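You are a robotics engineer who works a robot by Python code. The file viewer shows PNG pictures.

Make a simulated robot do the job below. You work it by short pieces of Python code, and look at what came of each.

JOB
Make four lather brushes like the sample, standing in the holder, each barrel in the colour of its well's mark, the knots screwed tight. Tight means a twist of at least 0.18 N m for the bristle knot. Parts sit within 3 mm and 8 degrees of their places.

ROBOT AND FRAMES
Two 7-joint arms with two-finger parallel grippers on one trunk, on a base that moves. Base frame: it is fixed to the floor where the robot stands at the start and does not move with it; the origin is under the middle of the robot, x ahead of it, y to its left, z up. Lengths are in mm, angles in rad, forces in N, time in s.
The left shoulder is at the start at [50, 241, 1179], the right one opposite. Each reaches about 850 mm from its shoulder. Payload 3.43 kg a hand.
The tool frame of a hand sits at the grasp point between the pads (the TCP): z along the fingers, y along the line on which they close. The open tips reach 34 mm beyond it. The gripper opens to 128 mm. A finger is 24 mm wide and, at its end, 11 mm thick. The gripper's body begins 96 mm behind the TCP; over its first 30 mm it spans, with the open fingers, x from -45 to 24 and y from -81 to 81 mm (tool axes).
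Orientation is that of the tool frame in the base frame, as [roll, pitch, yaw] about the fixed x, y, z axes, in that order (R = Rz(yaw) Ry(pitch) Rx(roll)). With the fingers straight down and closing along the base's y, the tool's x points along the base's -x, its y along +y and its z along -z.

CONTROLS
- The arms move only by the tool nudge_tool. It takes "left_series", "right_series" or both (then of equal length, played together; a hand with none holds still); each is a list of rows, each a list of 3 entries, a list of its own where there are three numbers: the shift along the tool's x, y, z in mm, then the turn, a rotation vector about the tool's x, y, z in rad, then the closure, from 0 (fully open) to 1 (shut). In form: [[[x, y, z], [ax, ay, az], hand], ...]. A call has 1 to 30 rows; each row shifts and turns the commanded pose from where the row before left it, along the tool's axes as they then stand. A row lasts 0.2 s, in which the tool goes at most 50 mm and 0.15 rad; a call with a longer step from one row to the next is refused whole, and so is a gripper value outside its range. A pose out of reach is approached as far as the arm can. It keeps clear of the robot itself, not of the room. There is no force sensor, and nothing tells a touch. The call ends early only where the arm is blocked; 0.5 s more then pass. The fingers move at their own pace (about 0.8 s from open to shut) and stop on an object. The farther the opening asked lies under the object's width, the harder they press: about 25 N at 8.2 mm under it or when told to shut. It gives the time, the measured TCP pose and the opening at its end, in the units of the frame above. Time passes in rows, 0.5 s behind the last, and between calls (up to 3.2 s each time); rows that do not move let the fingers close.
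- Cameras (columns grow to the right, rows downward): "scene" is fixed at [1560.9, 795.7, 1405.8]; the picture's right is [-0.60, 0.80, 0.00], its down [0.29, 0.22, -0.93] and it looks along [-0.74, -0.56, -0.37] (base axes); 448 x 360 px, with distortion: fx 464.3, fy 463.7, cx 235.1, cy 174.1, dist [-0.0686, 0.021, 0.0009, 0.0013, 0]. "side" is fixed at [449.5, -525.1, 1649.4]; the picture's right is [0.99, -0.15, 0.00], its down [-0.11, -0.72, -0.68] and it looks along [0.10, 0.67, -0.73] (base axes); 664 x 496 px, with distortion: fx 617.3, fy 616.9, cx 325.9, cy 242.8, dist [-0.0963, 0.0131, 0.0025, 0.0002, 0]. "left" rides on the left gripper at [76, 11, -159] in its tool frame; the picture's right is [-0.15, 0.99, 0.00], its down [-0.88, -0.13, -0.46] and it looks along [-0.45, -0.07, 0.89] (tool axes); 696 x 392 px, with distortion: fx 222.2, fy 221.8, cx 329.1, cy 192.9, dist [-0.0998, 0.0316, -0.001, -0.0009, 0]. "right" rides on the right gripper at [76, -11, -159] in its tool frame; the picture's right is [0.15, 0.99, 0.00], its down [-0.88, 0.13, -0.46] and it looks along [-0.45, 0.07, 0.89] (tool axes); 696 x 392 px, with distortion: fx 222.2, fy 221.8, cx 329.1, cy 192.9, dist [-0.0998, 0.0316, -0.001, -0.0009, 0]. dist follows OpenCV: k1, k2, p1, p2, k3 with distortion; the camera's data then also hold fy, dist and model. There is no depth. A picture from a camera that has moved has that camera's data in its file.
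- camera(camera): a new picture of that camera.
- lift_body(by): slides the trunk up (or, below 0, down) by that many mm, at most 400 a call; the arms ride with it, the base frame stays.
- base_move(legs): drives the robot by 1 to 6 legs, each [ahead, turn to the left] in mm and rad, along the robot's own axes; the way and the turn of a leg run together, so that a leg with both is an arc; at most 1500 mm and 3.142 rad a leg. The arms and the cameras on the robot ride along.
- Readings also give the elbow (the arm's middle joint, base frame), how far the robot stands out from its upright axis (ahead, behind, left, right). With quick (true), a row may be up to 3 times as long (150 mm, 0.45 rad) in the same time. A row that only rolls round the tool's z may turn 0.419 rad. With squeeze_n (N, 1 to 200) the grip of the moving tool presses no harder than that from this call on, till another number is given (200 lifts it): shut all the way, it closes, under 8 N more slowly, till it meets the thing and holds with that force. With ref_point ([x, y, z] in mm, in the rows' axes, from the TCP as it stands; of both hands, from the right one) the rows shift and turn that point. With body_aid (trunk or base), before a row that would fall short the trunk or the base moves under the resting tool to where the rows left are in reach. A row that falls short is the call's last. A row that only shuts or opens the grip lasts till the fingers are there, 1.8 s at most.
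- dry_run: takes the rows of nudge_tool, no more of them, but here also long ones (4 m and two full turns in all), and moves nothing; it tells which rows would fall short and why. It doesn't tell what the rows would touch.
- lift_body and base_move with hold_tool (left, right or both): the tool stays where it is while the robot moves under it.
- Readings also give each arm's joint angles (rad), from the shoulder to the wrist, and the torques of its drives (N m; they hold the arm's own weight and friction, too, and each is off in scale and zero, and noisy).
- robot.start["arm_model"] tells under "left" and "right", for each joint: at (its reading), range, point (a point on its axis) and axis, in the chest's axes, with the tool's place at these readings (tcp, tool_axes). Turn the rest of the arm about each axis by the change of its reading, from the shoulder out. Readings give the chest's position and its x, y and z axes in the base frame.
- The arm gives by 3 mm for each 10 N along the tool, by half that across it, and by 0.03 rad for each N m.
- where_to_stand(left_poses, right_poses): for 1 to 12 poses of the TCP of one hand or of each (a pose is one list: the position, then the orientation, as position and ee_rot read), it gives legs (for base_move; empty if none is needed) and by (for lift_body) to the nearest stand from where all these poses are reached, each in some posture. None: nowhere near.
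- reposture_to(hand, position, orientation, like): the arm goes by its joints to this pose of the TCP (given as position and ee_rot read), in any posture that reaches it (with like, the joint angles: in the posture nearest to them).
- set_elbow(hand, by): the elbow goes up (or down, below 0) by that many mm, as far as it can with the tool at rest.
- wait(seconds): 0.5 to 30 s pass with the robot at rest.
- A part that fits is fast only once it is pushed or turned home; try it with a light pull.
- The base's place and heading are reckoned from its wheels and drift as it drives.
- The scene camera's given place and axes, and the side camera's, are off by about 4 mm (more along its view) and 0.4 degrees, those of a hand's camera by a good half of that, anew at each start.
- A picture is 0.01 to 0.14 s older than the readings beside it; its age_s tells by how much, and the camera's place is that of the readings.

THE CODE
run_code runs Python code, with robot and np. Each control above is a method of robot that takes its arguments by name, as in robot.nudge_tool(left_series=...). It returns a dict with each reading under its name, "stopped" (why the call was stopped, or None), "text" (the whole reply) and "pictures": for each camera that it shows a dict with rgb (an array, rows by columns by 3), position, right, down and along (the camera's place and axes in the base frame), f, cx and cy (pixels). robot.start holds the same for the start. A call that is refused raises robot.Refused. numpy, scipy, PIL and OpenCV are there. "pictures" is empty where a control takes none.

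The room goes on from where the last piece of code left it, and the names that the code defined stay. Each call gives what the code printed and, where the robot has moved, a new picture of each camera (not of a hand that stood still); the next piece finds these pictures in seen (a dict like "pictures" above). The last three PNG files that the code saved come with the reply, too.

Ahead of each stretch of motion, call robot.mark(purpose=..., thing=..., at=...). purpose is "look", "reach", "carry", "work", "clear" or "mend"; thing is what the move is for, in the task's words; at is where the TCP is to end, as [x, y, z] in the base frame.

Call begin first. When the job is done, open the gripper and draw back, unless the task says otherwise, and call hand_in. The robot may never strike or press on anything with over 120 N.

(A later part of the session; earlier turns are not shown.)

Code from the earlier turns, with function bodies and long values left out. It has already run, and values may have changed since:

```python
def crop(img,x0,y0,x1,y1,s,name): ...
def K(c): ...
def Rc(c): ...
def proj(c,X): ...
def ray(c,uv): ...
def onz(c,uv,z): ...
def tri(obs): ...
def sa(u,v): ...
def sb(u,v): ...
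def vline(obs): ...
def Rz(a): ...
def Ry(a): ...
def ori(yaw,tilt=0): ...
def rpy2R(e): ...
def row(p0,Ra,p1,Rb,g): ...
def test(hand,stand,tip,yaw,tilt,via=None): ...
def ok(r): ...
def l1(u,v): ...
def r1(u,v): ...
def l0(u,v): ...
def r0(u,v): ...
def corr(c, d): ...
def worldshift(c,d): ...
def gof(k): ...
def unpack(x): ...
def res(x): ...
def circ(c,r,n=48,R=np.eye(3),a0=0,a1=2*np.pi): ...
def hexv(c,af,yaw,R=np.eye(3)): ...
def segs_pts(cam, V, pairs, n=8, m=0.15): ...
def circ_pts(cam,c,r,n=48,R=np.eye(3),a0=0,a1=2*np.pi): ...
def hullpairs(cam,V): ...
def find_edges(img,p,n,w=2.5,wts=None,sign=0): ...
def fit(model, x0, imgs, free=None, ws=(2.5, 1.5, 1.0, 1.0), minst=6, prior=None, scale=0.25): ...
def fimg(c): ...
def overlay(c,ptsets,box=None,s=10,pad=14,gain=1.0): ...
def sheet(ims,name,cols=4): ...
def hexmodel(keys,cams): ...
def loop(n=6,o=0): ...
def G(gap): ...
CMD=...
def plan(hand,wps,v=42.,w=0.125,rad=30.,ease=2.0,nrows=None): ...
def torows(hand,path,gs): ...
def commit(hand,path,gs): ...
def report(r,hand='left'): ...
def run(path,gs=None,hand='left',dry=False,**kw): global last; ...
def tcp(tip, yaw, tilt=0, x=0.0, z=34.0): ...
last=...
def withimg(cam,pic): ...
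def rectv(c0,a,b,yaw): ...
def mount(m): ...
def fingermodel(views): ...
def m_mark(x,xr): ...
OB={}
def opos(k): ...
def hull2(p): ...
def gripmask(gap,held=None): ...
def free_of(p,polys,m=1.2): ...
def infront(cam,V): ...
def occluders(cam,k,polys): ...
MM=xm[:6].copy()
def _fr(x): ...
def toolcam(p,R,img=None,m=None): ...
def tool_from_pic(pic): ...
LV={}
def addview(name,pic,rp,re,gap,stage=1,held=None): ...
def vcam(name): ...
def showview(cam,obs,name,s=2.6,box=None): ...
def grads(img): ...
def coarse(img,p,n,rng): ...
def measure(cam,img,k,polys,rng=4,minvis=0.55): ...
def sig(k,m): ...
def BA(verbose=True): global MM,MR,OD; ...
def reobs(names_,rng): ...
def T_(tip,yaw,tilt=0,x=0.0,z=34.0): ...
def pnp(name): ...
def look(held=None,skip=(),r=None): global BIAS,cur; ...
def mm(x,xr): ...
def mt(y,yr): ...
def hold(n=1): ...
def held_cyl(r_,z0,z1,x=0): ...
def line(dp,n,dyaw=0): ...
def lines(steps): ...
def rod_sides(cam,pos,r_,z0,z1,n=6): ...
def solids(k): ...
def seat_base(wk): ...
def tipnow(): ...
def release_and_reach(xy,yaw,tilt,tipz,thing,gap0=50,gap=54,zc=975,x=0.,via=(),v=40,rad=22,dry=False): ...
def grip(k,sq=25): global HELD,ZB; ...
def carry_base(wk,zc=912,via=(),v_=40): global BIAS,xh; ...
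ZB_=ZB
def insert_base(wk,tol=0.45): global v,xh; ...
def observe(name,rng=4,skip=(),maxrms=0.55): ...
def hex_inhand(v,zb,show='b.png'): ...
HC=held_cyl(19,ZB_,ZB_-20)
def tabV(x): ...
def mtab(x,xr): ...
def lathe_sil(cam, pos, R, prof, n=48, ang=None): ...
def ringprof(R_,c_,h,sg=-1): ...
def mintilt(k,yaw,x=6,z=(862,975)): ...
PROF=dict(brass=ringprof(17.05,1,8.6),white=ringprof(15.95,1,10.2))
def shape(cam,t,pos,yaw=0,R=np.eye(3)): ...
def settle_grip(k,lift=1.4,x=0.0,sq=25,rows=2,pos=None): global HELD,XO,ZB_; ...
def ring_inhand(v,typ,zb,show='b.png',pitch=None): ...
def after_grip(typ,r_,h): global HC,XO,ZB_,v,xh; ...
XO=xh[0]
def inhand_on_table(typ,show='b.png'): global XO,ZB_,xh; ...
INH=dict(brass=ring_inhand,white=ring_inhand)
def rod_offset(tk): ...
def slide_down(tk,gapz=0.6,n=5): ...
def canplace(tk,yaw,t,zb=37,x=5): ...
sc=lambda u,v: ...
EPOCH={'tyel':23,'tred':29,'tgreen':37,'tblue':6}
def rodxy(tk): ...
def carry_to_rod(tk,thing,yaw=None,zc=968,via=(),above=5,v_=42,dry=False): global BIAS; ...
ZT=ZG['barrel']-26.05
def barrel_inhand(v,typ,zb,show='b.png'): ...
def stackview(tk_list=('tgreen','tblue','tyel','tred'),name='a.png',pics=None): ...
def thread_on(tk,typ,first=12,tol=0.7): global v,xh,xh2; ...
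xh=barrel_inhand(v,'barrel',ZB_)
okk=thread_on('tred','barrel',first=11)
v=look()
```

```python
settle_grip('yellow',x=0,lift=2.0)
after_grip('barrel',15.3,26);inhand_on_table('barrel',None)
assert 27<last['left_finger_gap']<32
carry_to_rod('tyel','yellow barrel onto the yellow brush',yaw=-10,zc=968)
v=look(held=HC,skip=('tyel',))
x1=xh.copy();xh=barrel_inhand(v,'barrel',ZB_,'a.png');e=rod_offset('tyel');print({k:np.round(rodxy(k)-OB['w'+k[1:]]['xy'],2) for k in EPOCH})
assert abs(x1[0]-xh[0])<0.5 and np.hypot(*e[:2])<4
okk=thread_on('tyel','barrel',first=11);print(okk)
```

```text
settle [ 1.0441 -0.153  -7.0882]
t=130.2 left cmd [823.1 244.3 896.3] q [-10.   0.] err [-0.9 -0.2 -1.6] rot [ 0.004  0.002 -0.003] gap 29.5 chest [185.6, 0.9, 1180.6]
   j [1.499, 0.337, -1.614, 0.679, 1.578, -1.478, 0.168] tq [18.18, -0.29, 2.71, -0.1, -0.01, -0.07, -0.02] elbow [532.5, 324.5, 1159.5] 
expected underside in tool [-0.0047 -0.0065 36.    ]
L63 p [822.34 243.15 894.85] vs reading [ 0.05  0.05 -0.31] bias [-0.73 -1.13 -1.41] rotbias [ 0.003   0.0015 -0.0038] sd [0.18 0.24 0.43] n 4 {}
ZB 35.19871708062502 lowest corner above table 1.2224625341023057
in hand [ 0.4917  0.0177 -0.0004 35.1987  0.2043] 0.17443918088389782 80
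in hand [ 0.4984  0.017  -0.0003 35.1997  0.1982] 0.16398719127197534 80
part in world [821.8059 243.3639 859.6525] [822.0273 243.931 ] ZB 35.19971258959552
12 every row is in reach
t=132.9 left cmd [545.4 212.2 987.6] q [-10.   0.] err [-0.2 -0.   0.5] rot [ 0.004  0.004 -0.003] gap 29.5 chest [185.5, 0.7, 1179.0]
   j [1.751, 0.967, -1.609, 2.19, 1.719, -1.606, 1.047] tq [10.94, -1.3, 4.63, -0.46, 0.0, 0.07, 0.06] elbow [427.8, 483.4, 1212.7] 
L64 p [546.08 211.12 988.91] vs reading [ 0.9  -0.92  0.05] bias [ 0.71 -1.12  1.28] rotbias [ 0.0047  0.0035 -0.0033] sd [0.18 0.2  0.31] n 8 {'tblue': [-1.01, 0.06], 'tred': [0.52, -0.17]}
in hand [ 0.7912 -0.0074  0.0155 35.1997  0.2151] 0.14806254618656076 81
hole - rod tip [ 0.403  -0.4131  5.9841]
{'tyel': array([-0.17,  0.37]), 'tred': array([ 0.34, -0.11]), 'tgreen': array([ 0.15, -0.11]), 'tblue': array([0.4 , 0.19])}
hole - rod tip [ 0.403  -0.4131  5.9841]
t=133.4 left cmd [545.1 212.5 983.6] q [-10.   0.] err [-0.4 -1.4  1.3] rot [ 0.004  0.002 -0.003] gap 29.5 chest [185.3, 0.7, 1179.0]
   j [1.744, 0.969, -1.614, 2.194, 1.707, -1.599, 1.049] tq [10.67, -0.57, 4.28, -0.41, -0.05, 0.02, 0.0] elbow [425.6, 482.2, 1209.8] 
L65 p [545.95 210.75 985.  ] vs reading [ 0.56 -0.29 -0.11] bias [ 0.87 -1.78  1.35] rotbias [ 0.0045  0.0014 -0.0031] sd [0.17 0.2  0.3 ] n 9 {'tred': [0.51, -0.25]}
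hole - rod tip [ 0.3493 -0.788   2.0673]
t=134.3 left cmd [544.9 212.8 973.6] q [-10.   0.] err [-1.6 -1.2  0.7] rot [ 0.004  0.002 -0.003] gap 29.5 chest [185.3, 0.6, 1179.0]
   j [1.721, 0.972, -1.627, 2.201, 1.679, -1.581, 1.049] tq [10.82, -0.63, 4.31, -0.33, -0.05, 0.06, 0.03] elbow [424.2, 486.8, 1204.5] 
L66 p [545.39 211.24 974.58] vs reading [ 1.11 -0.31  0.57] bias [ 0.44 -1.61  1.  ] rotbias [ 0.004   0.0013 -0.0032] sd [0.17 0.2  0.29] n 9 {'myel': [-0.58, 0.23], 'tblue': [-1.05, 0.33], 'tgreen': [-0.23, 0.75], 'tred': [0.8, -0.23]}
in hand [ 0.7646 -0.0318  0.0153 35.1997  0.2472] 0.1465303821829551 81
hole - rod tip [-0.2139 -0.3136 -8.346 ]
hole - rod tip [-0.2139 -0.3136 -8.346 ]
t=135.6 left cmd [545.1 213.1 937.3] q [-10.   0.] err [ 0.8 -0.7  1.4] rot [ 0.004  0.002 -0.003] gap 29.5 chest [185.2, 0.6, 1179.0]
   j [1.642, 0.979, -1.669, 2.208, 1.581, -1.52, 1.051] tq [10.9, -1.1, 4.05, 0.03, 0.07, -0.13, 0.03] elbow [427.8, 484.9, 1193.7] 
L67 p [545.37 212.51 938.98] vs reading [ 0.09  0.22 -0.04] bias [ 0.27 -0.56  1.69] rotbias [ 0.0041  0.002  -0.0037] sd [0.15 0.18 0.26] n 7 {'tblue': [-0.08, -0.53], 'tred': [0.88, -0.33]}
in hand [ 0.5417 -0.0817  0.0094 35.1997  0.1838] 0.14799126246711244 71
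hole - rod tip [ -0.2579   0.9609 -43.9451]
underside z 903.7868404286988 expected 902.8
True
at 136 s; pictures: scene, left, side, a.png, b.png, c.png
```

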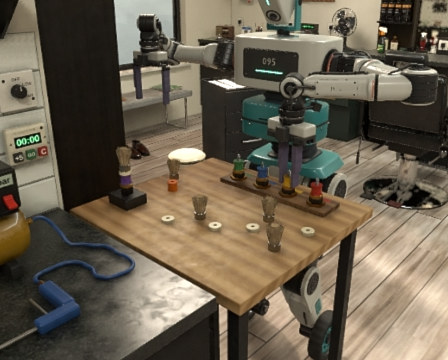

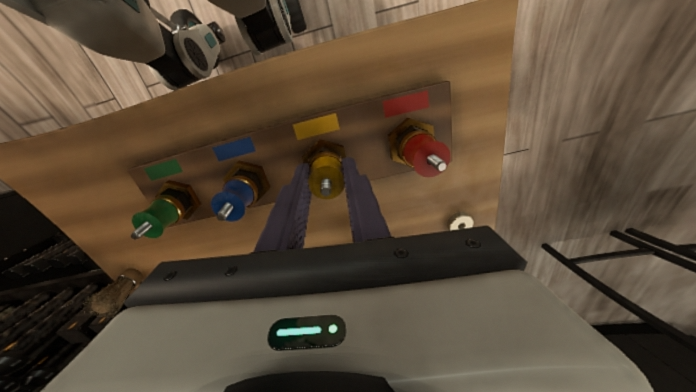

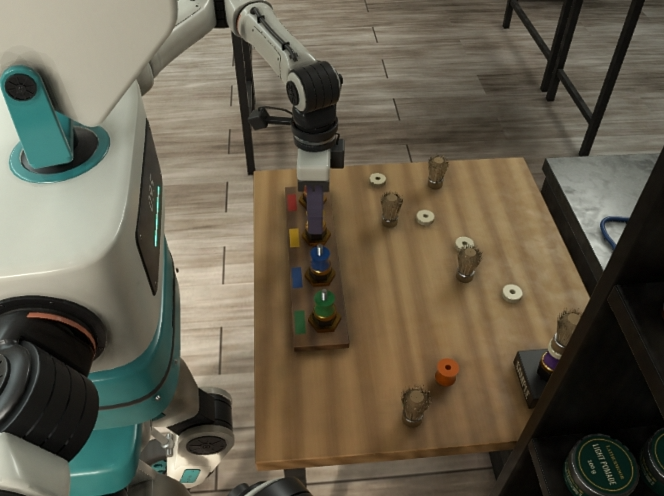

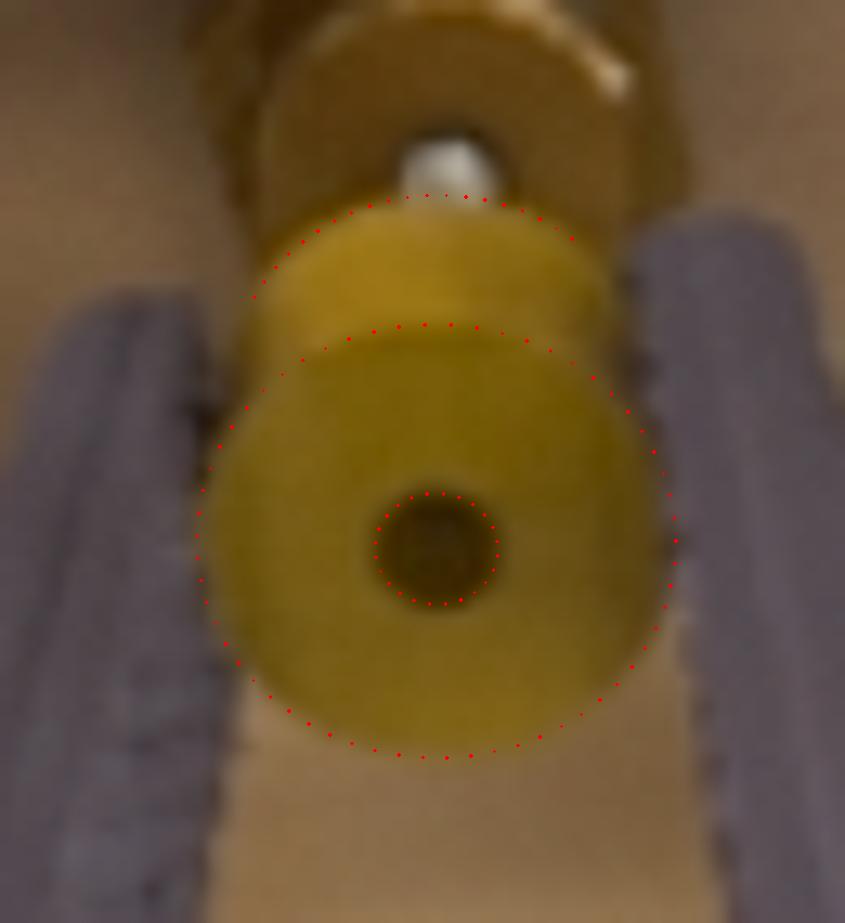

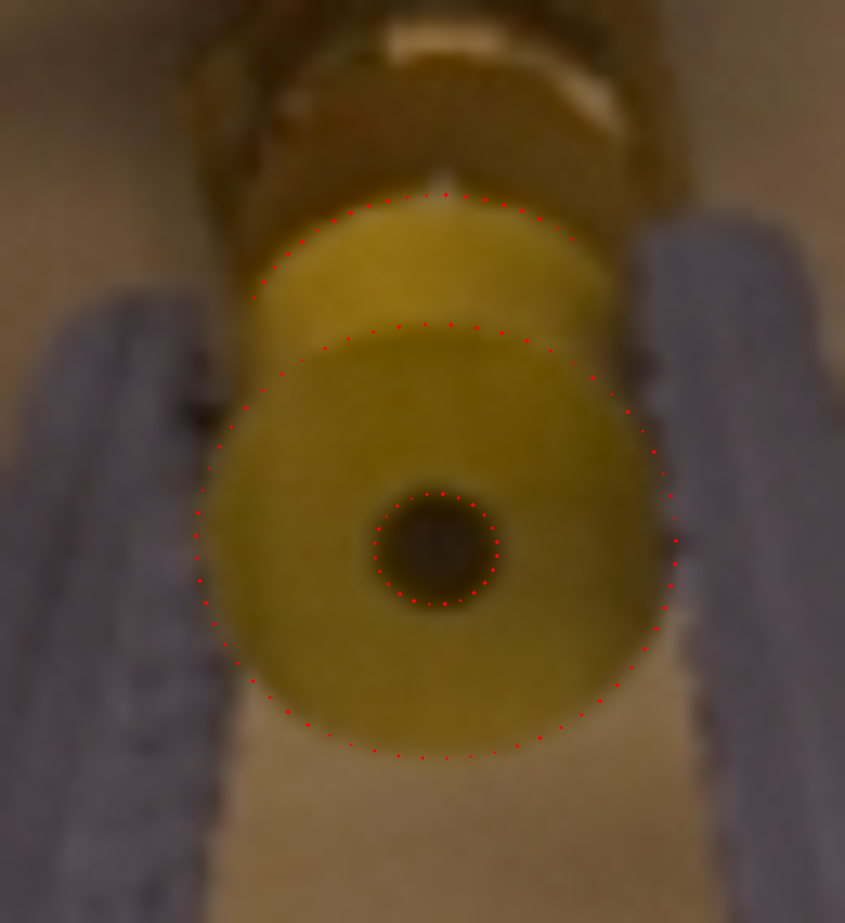

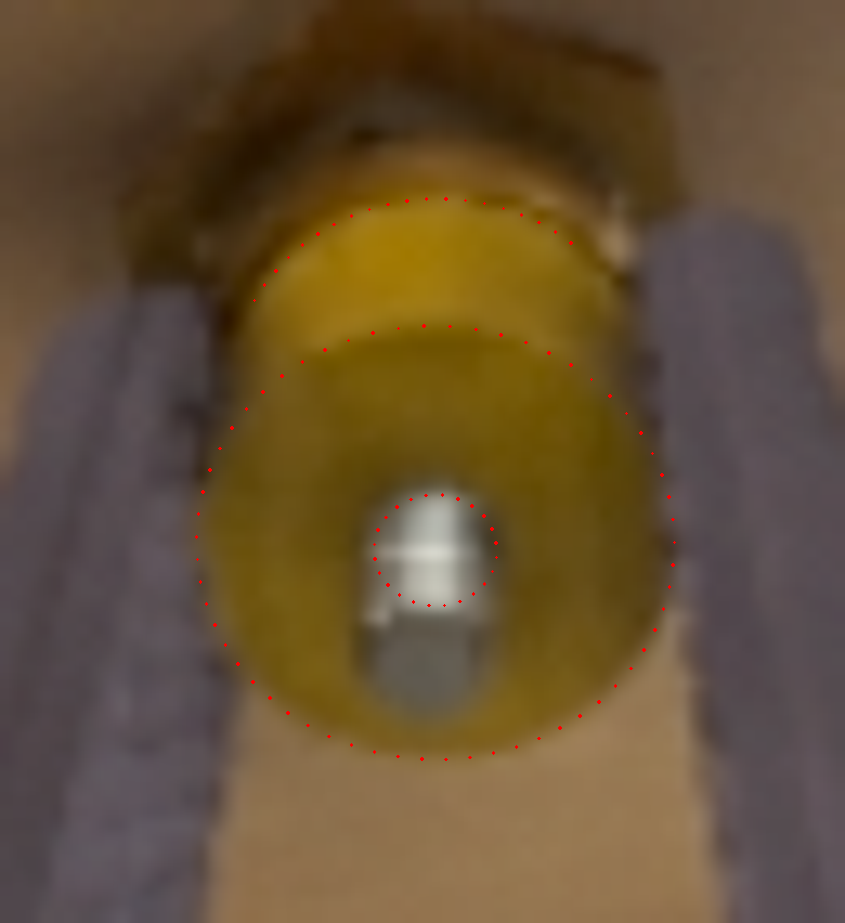

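```python
OB['tyel']['top']=929.4
BIAS=np.array([-0.3,-0.8,0.3])
r=release_and_reach(OB['white2']['xy'],-5,0,ZT+11,'ivory collar for the yellow brush',gap0=54,gap=54,x=0,zc=966)
v=look()
print(v['R'].T@(opos('white2')-v['p']))
showview(vcam(cur),v['obs'],'a.png');stackview(name='b.png',pics={k:robot.camera(camera=k)['pictures'][k] for k in('side','scene')})
```

```text
t=136.3 left cmd [545.1 213.1 937.3] q [-10.   0.] err [ 0.  -1.7 -0.3] rot [ 0.004  0.002 -0.003] gap 53.7 chest [185.2, 0.6, 1179.0]
   j [1.641, 0.977, -1.67, 2.208, 1.578, -1.518, 1.051] tq [10.61, -0.66, 4.23, -0.05, 0.02, -0.04, 0.0] elbow [424.1, 487.6, 1188.7] 
t=138.9 left cmd [748.7 237.3 904.4] q [-5.  0.] err [ 0.6 -5.1 -0.2] rot [ 0.003  0.002 -0.   ] gap 53.7 chest [184.7, 0.3, 1180.4]
   j [1.541, 0.609, -1.655, 1.276, 1.574, -1.471, 0.583] tq [16.41, -0.23, 5.06, -0.26, -0.02, -0.05, -0.04] elbow [501.6, 403.2, 1170.9] 
L68 p [748.39 232.85 904.53] vs reading [-0.58  0.58  0.  ] bias [-0.3  -4.41  0.18] rotbias [ 0.0029  0.0015 -0.0002] sd [0.21 0.23 0.43] n 3 {}
[ 0.2557  3.5002 34.6267]
at 139 s; pictures: scene, left, side, a.png, b.png
```

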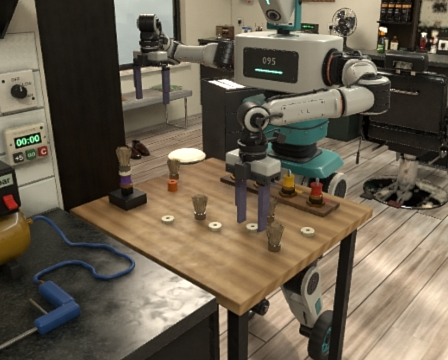

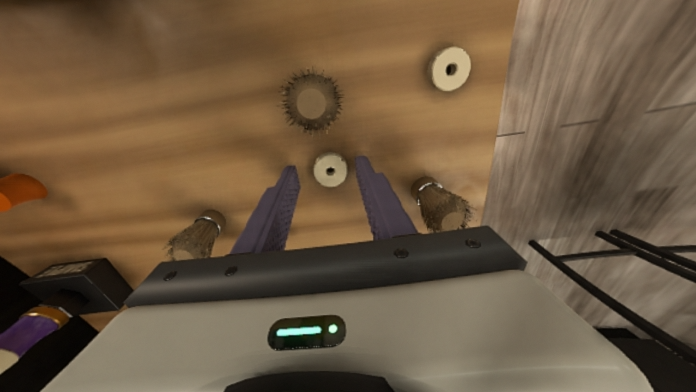

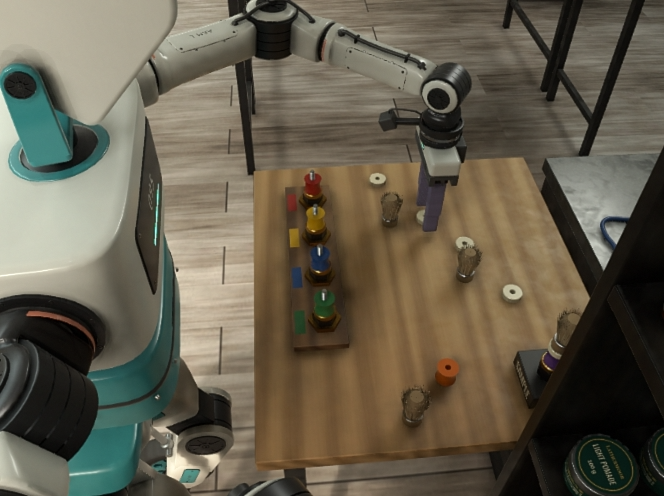

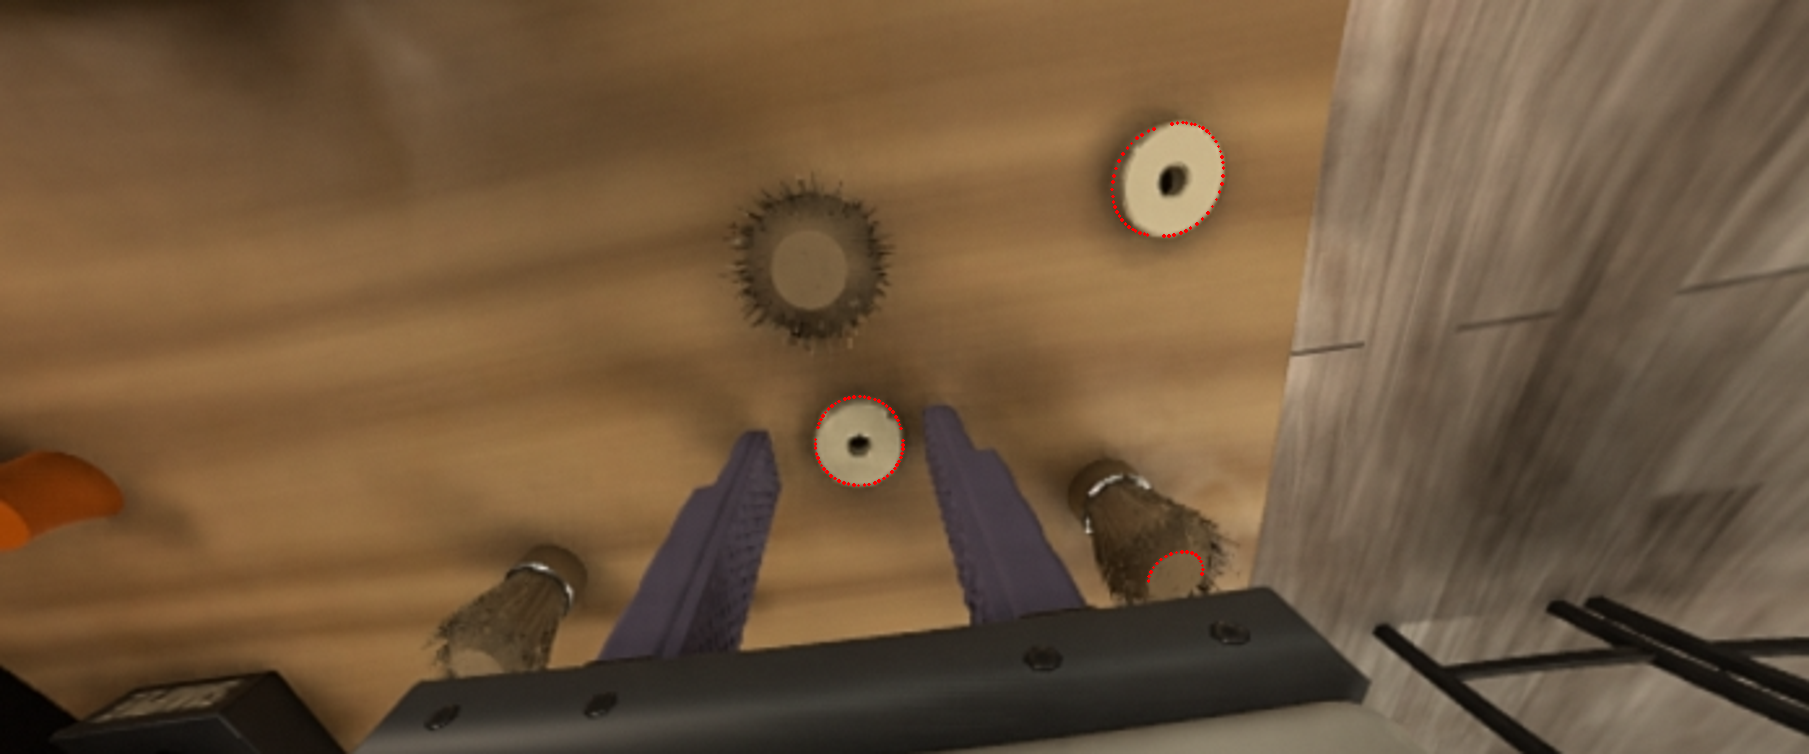

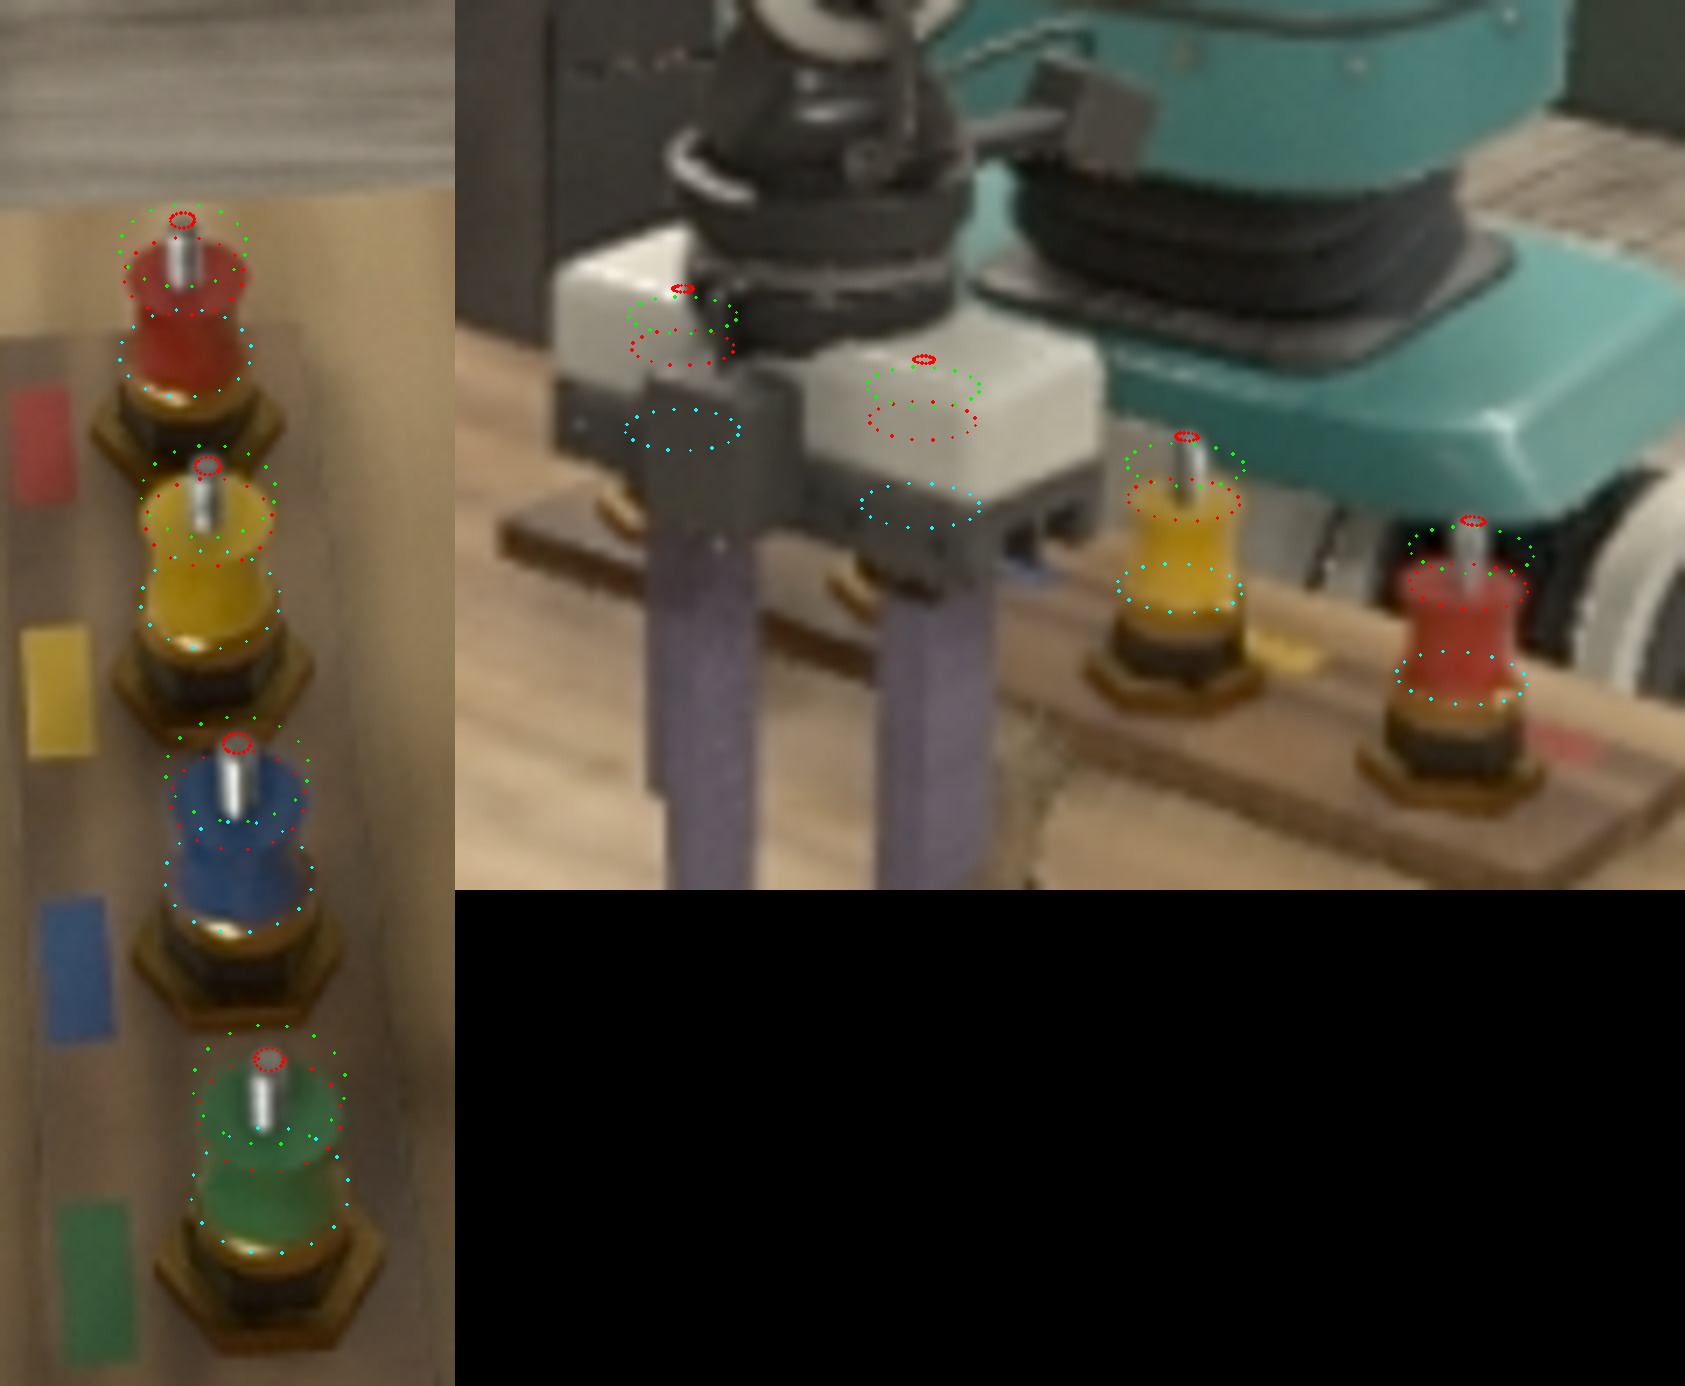

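```python
def white_inhand(v,typ,zb,show='b.png'):
    c=mount(MM);c['rgb']=v['rgb'];img=fimg(c);polys=gripmask(v['gap']);t=np.radians(CMD['left']['q'][1]);R=Ry(t)
    def m(x,xr):
        b=np.array([x[0],x[1],x[3]]);p,n=lathe_sil(c,b,R,[(r_+x[4],dz) for r_,dz in PROF['white']],90)
        out=[('i',p,n,dict(mask=free_of(p,polys,1.0),w=np.where(n[:,1]<0,0.6,1.0)))]
        p,n=circ_pts(c,b-R[:,2]*9.8,x[5],24,R);out.append(('i',p,n,dict(w=0.7)))
        return out
    x,inf=fit(m,[XO,-0.15,t,zb,0,4.4],{'i':img},free=[0,1,4,5],ws=(2,1.2,1),minst=3,prior=lambda x:np.array([(x[1]+0.1)/0.2,x[4]/0.2,(x[5]-4.4)/0.3])*0.5)
    if show: overlay(c,[(p,'red') for k,p,n,o in inf['M']],s=13,pad=14,gain=1.1).save(show)
    print('in hand',x,inf['rms'],inf['n']);return x
INH['white']=white_inhand
settle_grip('white2',x=0,lift=2.0)
after_grip('white',16,10);inhand_on_table('white','c.png')
assert 29.5<last['left_finger_gap']<33
carry_to_rod('tyel','ivory collar onto the yellow brush',yaw=-7,zc=968)
v=look(held=HC,skip=('tyel',))
xh=white_inhand(v,'white',ZB_);e=rod_offset('tyel');print({k:np.round(rodxy(k)-OB['w'+k[1:]]['xy'],2) for k in EPOCH})
```

```text
settle [ 0.0501  3.511  -8.8794]
t=140.8 left cmd [748.7 240.8 895.5] q [-5.  0.] err [-1.  -1.5  2. ] rot [0.003 0.002 0.001] gap 31.4 chest [184.7, 0.2, 1180.9]
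   j [1.543, 0.613, -1.686, 1.267, 1.587, -1.442, 0.571] tq [16.09, 0.02, 4.73, -0.18, 0.03, -0.07, 0.0] elbow [501.9, 402.9, 1170.7] 
expected underside in tool [-0.0035 -0.0055 36.    ]
L69 p [749.05 237.91 897.  ] vs reading [ 1.03 -0.55 -0.38] bias [ 0.31 -2.87  1.53] rotbias [0.0033 0.0005 0.0009] sd [0.25 0.32 0.55] n 2 {'knot2': [0.35, -0.76]}
ZB 37.35016400809047 lowest corner above table 3.3590062303466084
in hand [-0.5022 -0.2119  0.     37.3502 -0.8762  4.3839] 0.2633427487055253 96
in hand [-0.4984 -0.1992  0.     37.3498 -0.8817  4.3878] 0.26475408908938414 97
part in world [749.5084 237.7883 859.6519] [748.3888 236.4635] ZB 37.3497987007733
10 every row is in reach
t=143.3 left cmd [544.5 212.  989.8] q [-7.  0.] err [ 1.2 -1.4 -0.1] rot [ 0.001 -0.001  0.002] gap 31.4 chest [186.1, -0.5, 1175.4]
   j [1.756, 0.972, -1.599, 2.19, 1.724, -1.611, 1.101] tq [10.52, -0.62, 4.36, -0.58, -0.01, 0.05, 0.03] elbow [424.5, 485.7, 1209.3] 
L70 p [546.69 211.19 989.88] vs reading [0.74 0.44 0.09] bias [ 2.14 -0.83  0.1 ] rotbias [ 0.0007 -0.0019  0.0015] sd [0.18 0.21 0.3 ] n 9 {'myel': [-0.69, 0.17], 'tblue': [-0.22, 0.53], 'tred': [0.68, -0.38]}
in hand [ 0.5246 -0.0882  0.     37.3498  0.3464  4.4479] 0.17422037270306995 86
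hole - rod tip [ 1.2808 -0.267   4.7953]
{'tyel': array([0., 0.]), 'tred': array([ 0.56, -0.25]), 'tgreen': array([ 0.08, -0.05]), 'tblue': array([0.33, 0.3 ])}
at 143 s; pictures: scene, left, side, c.png, b.png
```

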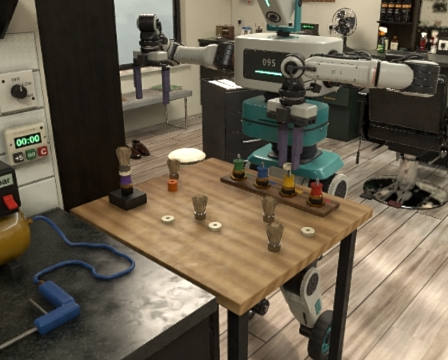

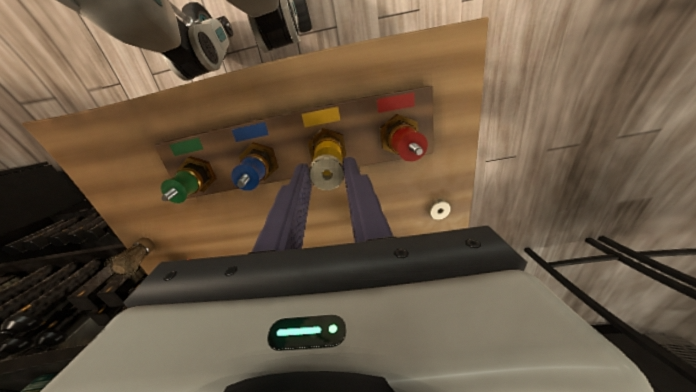

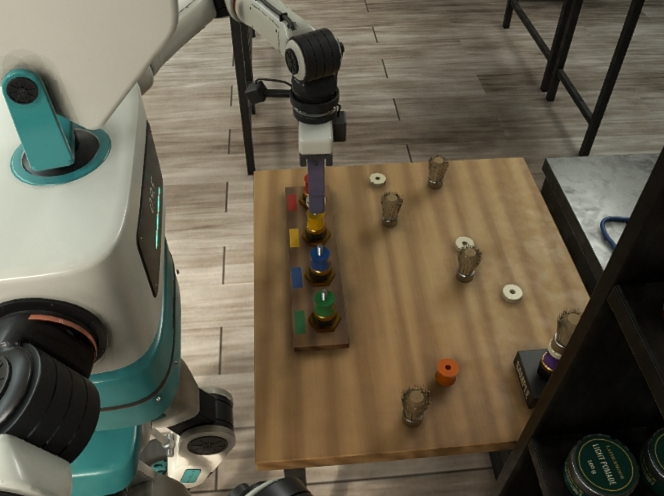

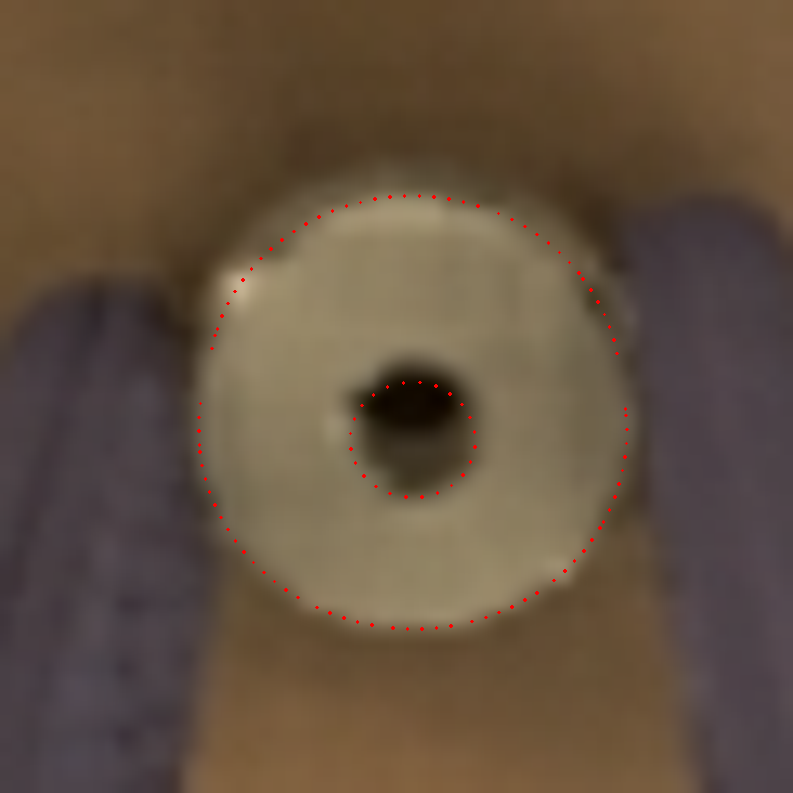

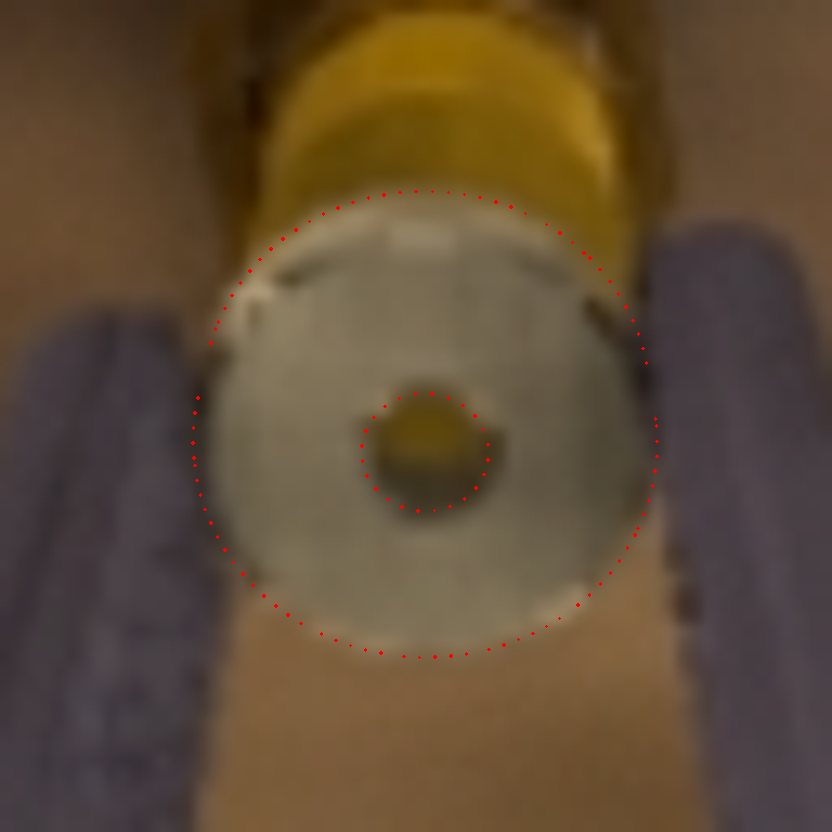

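```python
def white_inhand(v,typ,zb,show='b.png'):
    c=mount(MM);c['rgb']=v['rgb'];img=fimg(c);polys=gripmask(v['gap']);t=np.radians(CMD['left']['q'][1]);R=Ry(t)
    def m(x,xr):
        b=np.array([x[0],x[1],x[3]]);p,n=lathe_sil(c,b,R,[(r_+x[4],dz) for r_,dz in PROF['white']],90)
        out=[('i',p,n,dict(mask=free_of(p,polys,1.0),w=np.where(n[:,1]<0,0.4,1.0)))]
        p,n=circ_pts(c,b-R[:,2]*9.8,x[5],24,R);out.append(('i',p,n,dict(w=0.8)))
        return out
    x,inf=fit(m,[XO,-0.1,t,zb,0.15,4.6],{'i':img},free=[0,1],ws=(2,1.2,1),minst=3,prior=lambda x:np.array([(x[1]+0.1)/0.2])*0.5)
    if show: overlay(c,[(p,'red') for k,p,n,o in inf['M']],s=13,pad=14,gain=1.1).save(show)
    print('in hand',x,inf['rms'],inf['n']);return x
INH['white']=white_inhand
XO=0.5;print(white_inhand(LV['L69'],'white',ZB_,None));xh=white_inhand(LV[cur],'white',ZB_,None)
okk=thread_on('tyel','white',first=12);print(okk)
```

```text
in hand [ 0.5111 -0.0383  0.     37.3498  0.15    4.6   ] 0.2647209777686756 74
[ 0.5111 -0.0383  0.     37.3498  0.15    4.6   ]
in hand [ 0.4581  0.0377  0.     37.3498  0.15    4.6   ] 0.25728166146093634 85
hole - rod tip [ 1.362  -0.1501  4.7955]
t=144.0 left cmd [543.6 212.1 987. ] q [-7.  0.] err [ 0.5  0.1 -1.7] rot [ 0.001 -0.001  0.002] gap 31.4 chest [186.1, -0.5, 1175.4]
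   j [1.747, 0.976, -1.604, 2.197, 1.716, -1.606, 1.105] tq [10.55, -1.62, 4.21, -0.91, -0.04, 0.05, -0.08] elbow [424.5, 490.7, 1207.8] 
L71 p [545.18 211.57 986.13] vs reading [ 0.93 -0.67  0.91] bias [ 1.59 -0.56 -0.86] rotbias [ 0.0003 -0.0025  0.0022] sd [0.18 0.22 0.3 ] n 8 {'myel': [-0.7, 0.22], 'tred': [0.66, -0.14]}
hole - rod tip [-0.1185  0.2091  1.0444]
t=144.8 left cmd [543.6 212.  976.9] q [-7.  0.] err [ 0.4 -0.8 -1.3] rot [ 0.001 -0.001  0.002] gap 31.4 chest [186.4, 1.4, 1179.3]
   j [1.738, 0.976, -1.635, 2.204, 1.688, -1.574, 1.108] tq [10.61, -0.78, 4.5, -0.33, -0.01, 0.08, 0.02] elbow [424.0, 484.9, 1208.3] 
L72 p [544.86 210.81 976.83] vs reading [0.11 0.39 0.15] bias [ 1.21 -1.23 -0.12] rotbias [ 0.0012 -0.0023  0.0017] sd [0.16 0.19 0.28] n 9 {'tblue': [-0.23, 0.84], 'tgreen': [-0.21, 0.86], 'tred': [0.69, -0.35]}
in hand [ 0.5358  0.2598  0.     37.3498  0.15    4.6   ] 0.177873035666703 87
hole - rod tip [-0.4497 -0.5154 -8.2566]
hole - rod tip [-0.4497 -0.5154 -8.2566]
t=145.5 left cmd [544.  212.4 967.2] q [-7.  0.] err [ 0.  -0.7 -0.4] rot [-0.001 -0.003  0.002] gap 31.4 chest [186.4, 1.4, 1179.3]
   j [1.717, 0.981, -1.648, 2.211, 1.66, -1.559, 1.108] tq [11.12, -0.78, 4.34, -0.19, 0.22, -0.21, 0.03] elbow [422.9, 487.6, 1207.2] 
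L73 p [544.32 211.64 967.07] vs reading [ 0.15  0.12 -0.12] bias [ 0.36 -0.76 -0.09] rotbias [-0.0005 -0.0032  0.0014] sd [0.16 0.2  0.29] n 9 {'myel': [-0.77, 0.2], 'tblue': [-0.24, 1.0], 'tred': [0.54, -0.12]}
in hand [ 0.6425 -0.1286  0.     37.3498  0.15    4.6   ] 0.1853415283550883 72
hole - rod tip [ -0.9591   0.252  -18.0108]
underside z 929.7211250310471 expected 929.4
True
at 146 s; pictures: scene, left, side, b.png, c.png
```

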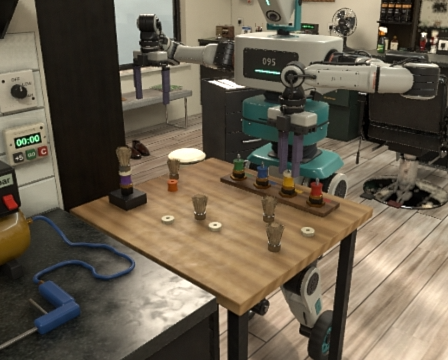

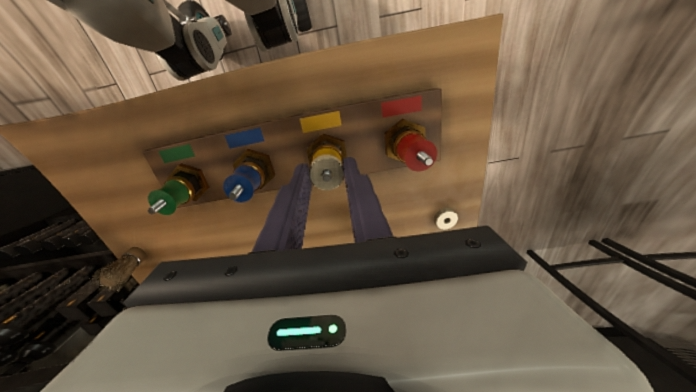

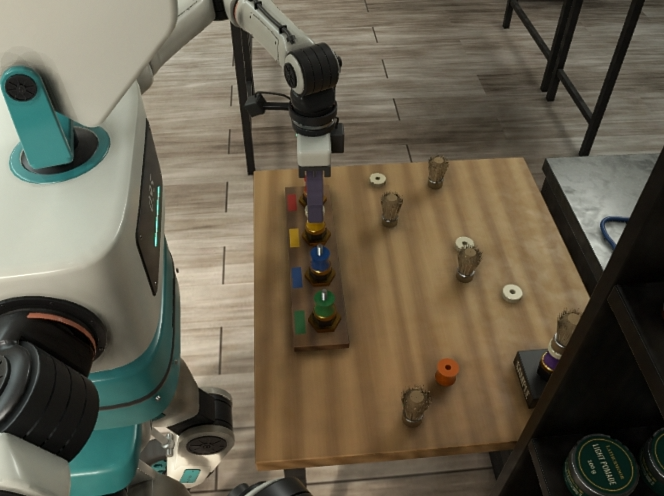

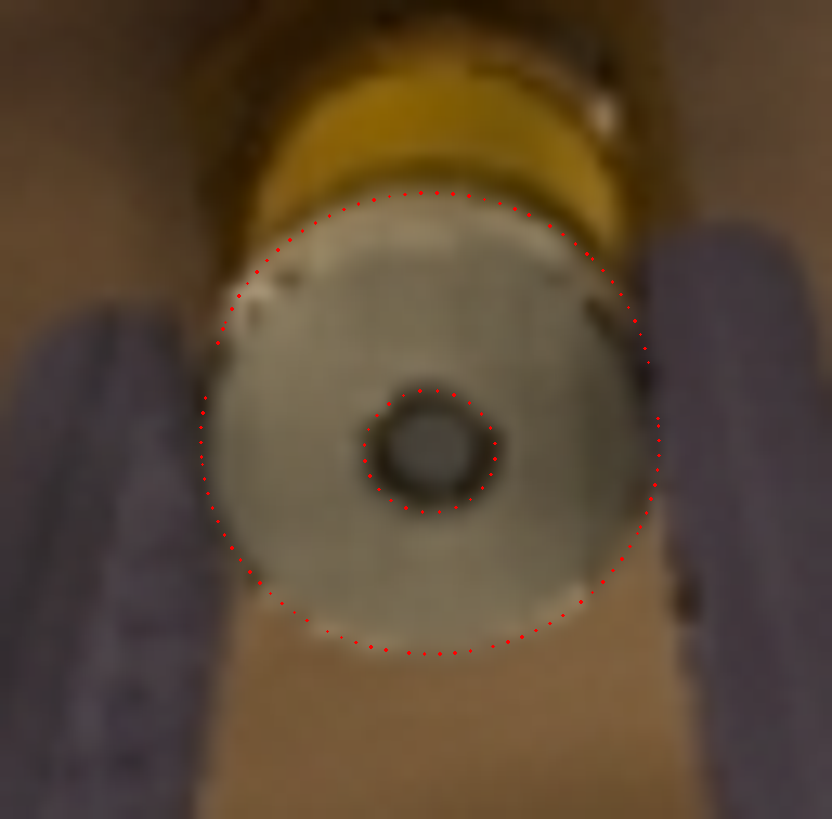

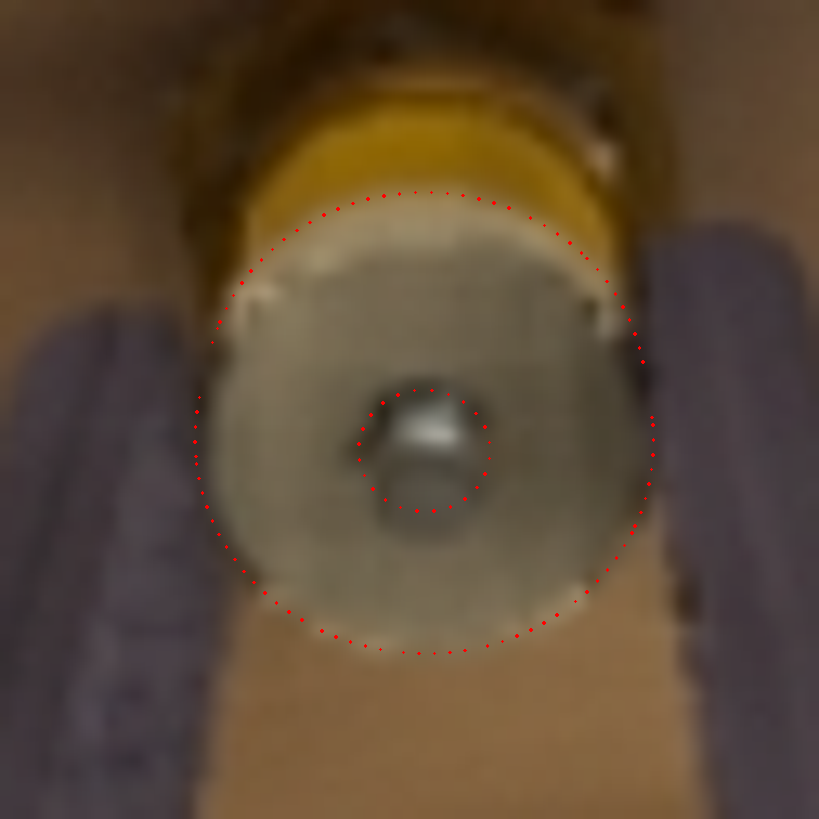

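```python
OB['tyel']['top']=939.6
def fetch_collar(k,tk,yaw,tilt,x,pyaw,thing):
    global BIAS,v,xh,XO
    BIAS=np.array([-0.3,-1.0,0.3])
    release_and_reach(OB[k]['xy'],yaw,tilt,ZT+11+(12-x)*np.sin(np.radians(tilt)),'ivory collar for the %s brush'%thing,gap0=54,gap=54,x=x,zc=966)
    v=look();d=v['R'].T@(opos(k)-v['p']);print('part in tool',d,v['res'].get(k))
    showview(vcam(cur),v['obs'],'a.png')
    assert k in v['obs'] and np.abs(v['res'][k]).max()<1.5 and abs(d[1])<7
    settle_grip(k,x=x,lift=1.9)
    after_grip('white',16,10);inhand_on_table('white','c.png')
    assert 29.5<last['left_finger_gap']<33
    carry_to_rod(tk,'ivory collar onto the %s brush'%thing,yaw=pyaw,zc=968)
    v=look(held=HC,skip=(tk,))
    xh=white_inhand(v,'white',ZB_);e=rod_offset(tk);print({k:np.round(rodxy(k)-OB['w'+k[1:]]['xy'],2) for k in EPOCH})
fetch_collar('white1','tred',0,0,0,-4,'red')
```

```text
t=146.3 left cmd [544.  212.4 967.2] q [-7.  0.] err [-0.1 -0.7 -0.4] rot [-0.001 -0.001  0.002] gap 54.0 chest [186.4, 1.3, 1179.3]
   j [1.717, 0.981, -1.648, 2.211, 1.66, -1.559, 1.108] tq [10.6, -1.03, 4.39, -0.51, 0.04, -0.06, -0.02] elbow [421.8, 487.8, 1205.0] 
t=148.8 left cmd [684.8 352.4 904.4] q [0. 0.] err [ 0.3 -1.1  0.6] rot [-0.002 -0.001 -0.002] gap 54.0 chest [185.3, 1.0, 1177.0]
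   j [1.585, 0.997, -1.707, 1.546, 1.583, -1.445, 0.548] tq [12.89, 0.22, 5.23, 0.21, -0.06, 0.06, 0.04] elbow [421.4, 493.3, 1177.8] 
L74 p [685.97 351.51 905.06] vs reading [ 0.19  0.24 -0.27] bias [ 1.12 -0.9   0.71] rotbias [-0.0018 -0.0008 -0.0021] sd [0.31 0.28 0.5 ] n 3 {'knot2': [0.86, -0.15]}
part in tool [ 1.4495 -0.0403 35.1463] [-0.02, 0.02]
settle [-1.4487 -0.0392 -9.5102]
t=150.5 left cmd [683.4 352.4 894.8] q [0. 0.] err [-0.2 -1.2 -0.2] rot [-0.002 -0.001 -0.002] gap 31.3 chest [185.3, 1.0, 1177.0]
   j [1.566, 1.0, -1.71, 1.55, 1.573, -1.426, 0.55] tq [13.34, -0.28, 5.1, -0.02, 0.0, -0.04, -0.01] elbow [421.4, 490.9, 1175.4] 
expected underside in tool [ 0.0015  0.0033 35.9   ]
L75 p [684.08 351.53 894.63] vs reading [ 0.61  0.51 -0.17] bias [ 0.68 -0.84 -0.21] rotbias [-0.0017 -0.0004 -0.0021] sd [0.55 0.57 0.52] n 2 {'knot2': [1.26, 0.68], 'knot3': [1.13, 0.85]}
ZB 34.979372814440374 lowest corner above table 0.9748939747508985
in hand [ 0.0446 -0.046   0.     34.9794  0.15    4.6   ] 0.30891466710905624 73
in hand [ 0.0413 -0.0515  0.     34.9794  0.15    4.6   ] 0.3195330152620899 73
part in world [684.0493 351.422  859.6526] [684.5472 351.4137] ZB 34.97935793261836
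8 every row is in reach
t=152.6 left cmd [552.1 301.8 987.4] q [-4.  0.] err [-1.7  0.1  1.9] rot [-0.002 -0.002 -0.001] gap 31.3 chest [185.2, 1.0, 1177.2]
   j [1.737, 1.241, -1.59, 2.157, 1.695, -1.653, 0.853] tq [9.1, -1.07, 4.55, -0.33, -0.03, 0.04, 0.04] elbow [355.9, 525.6, 1197.9] 
L76 p [550.79 300.92 989.98] vs reading [ 0.49 -0.35  0.12] bias [-1.34 -0.86  2.57] rotbias [-0.0027 -0.0009  0.0003] sd [0.2  0.23 0.38] n 9 {'tblue': [0.12, -0.52]}
in hand [-0.2574  0.4092  0.     34.9794  0.15    4.6   ] 0.25934508586811367 81
hole - rod tip [-0.8862 -0.0685  7.2675]
{'tyel': array([-0.26,  0.01]), 'tred': array([ 0.55, -0.23]), 'tgreen': array([ 0.04, -0.02]), 'tblue': array([0.25, 0.33])}
at 153 s; pictures: scene, left, side, a.png, c.png, b.png
```

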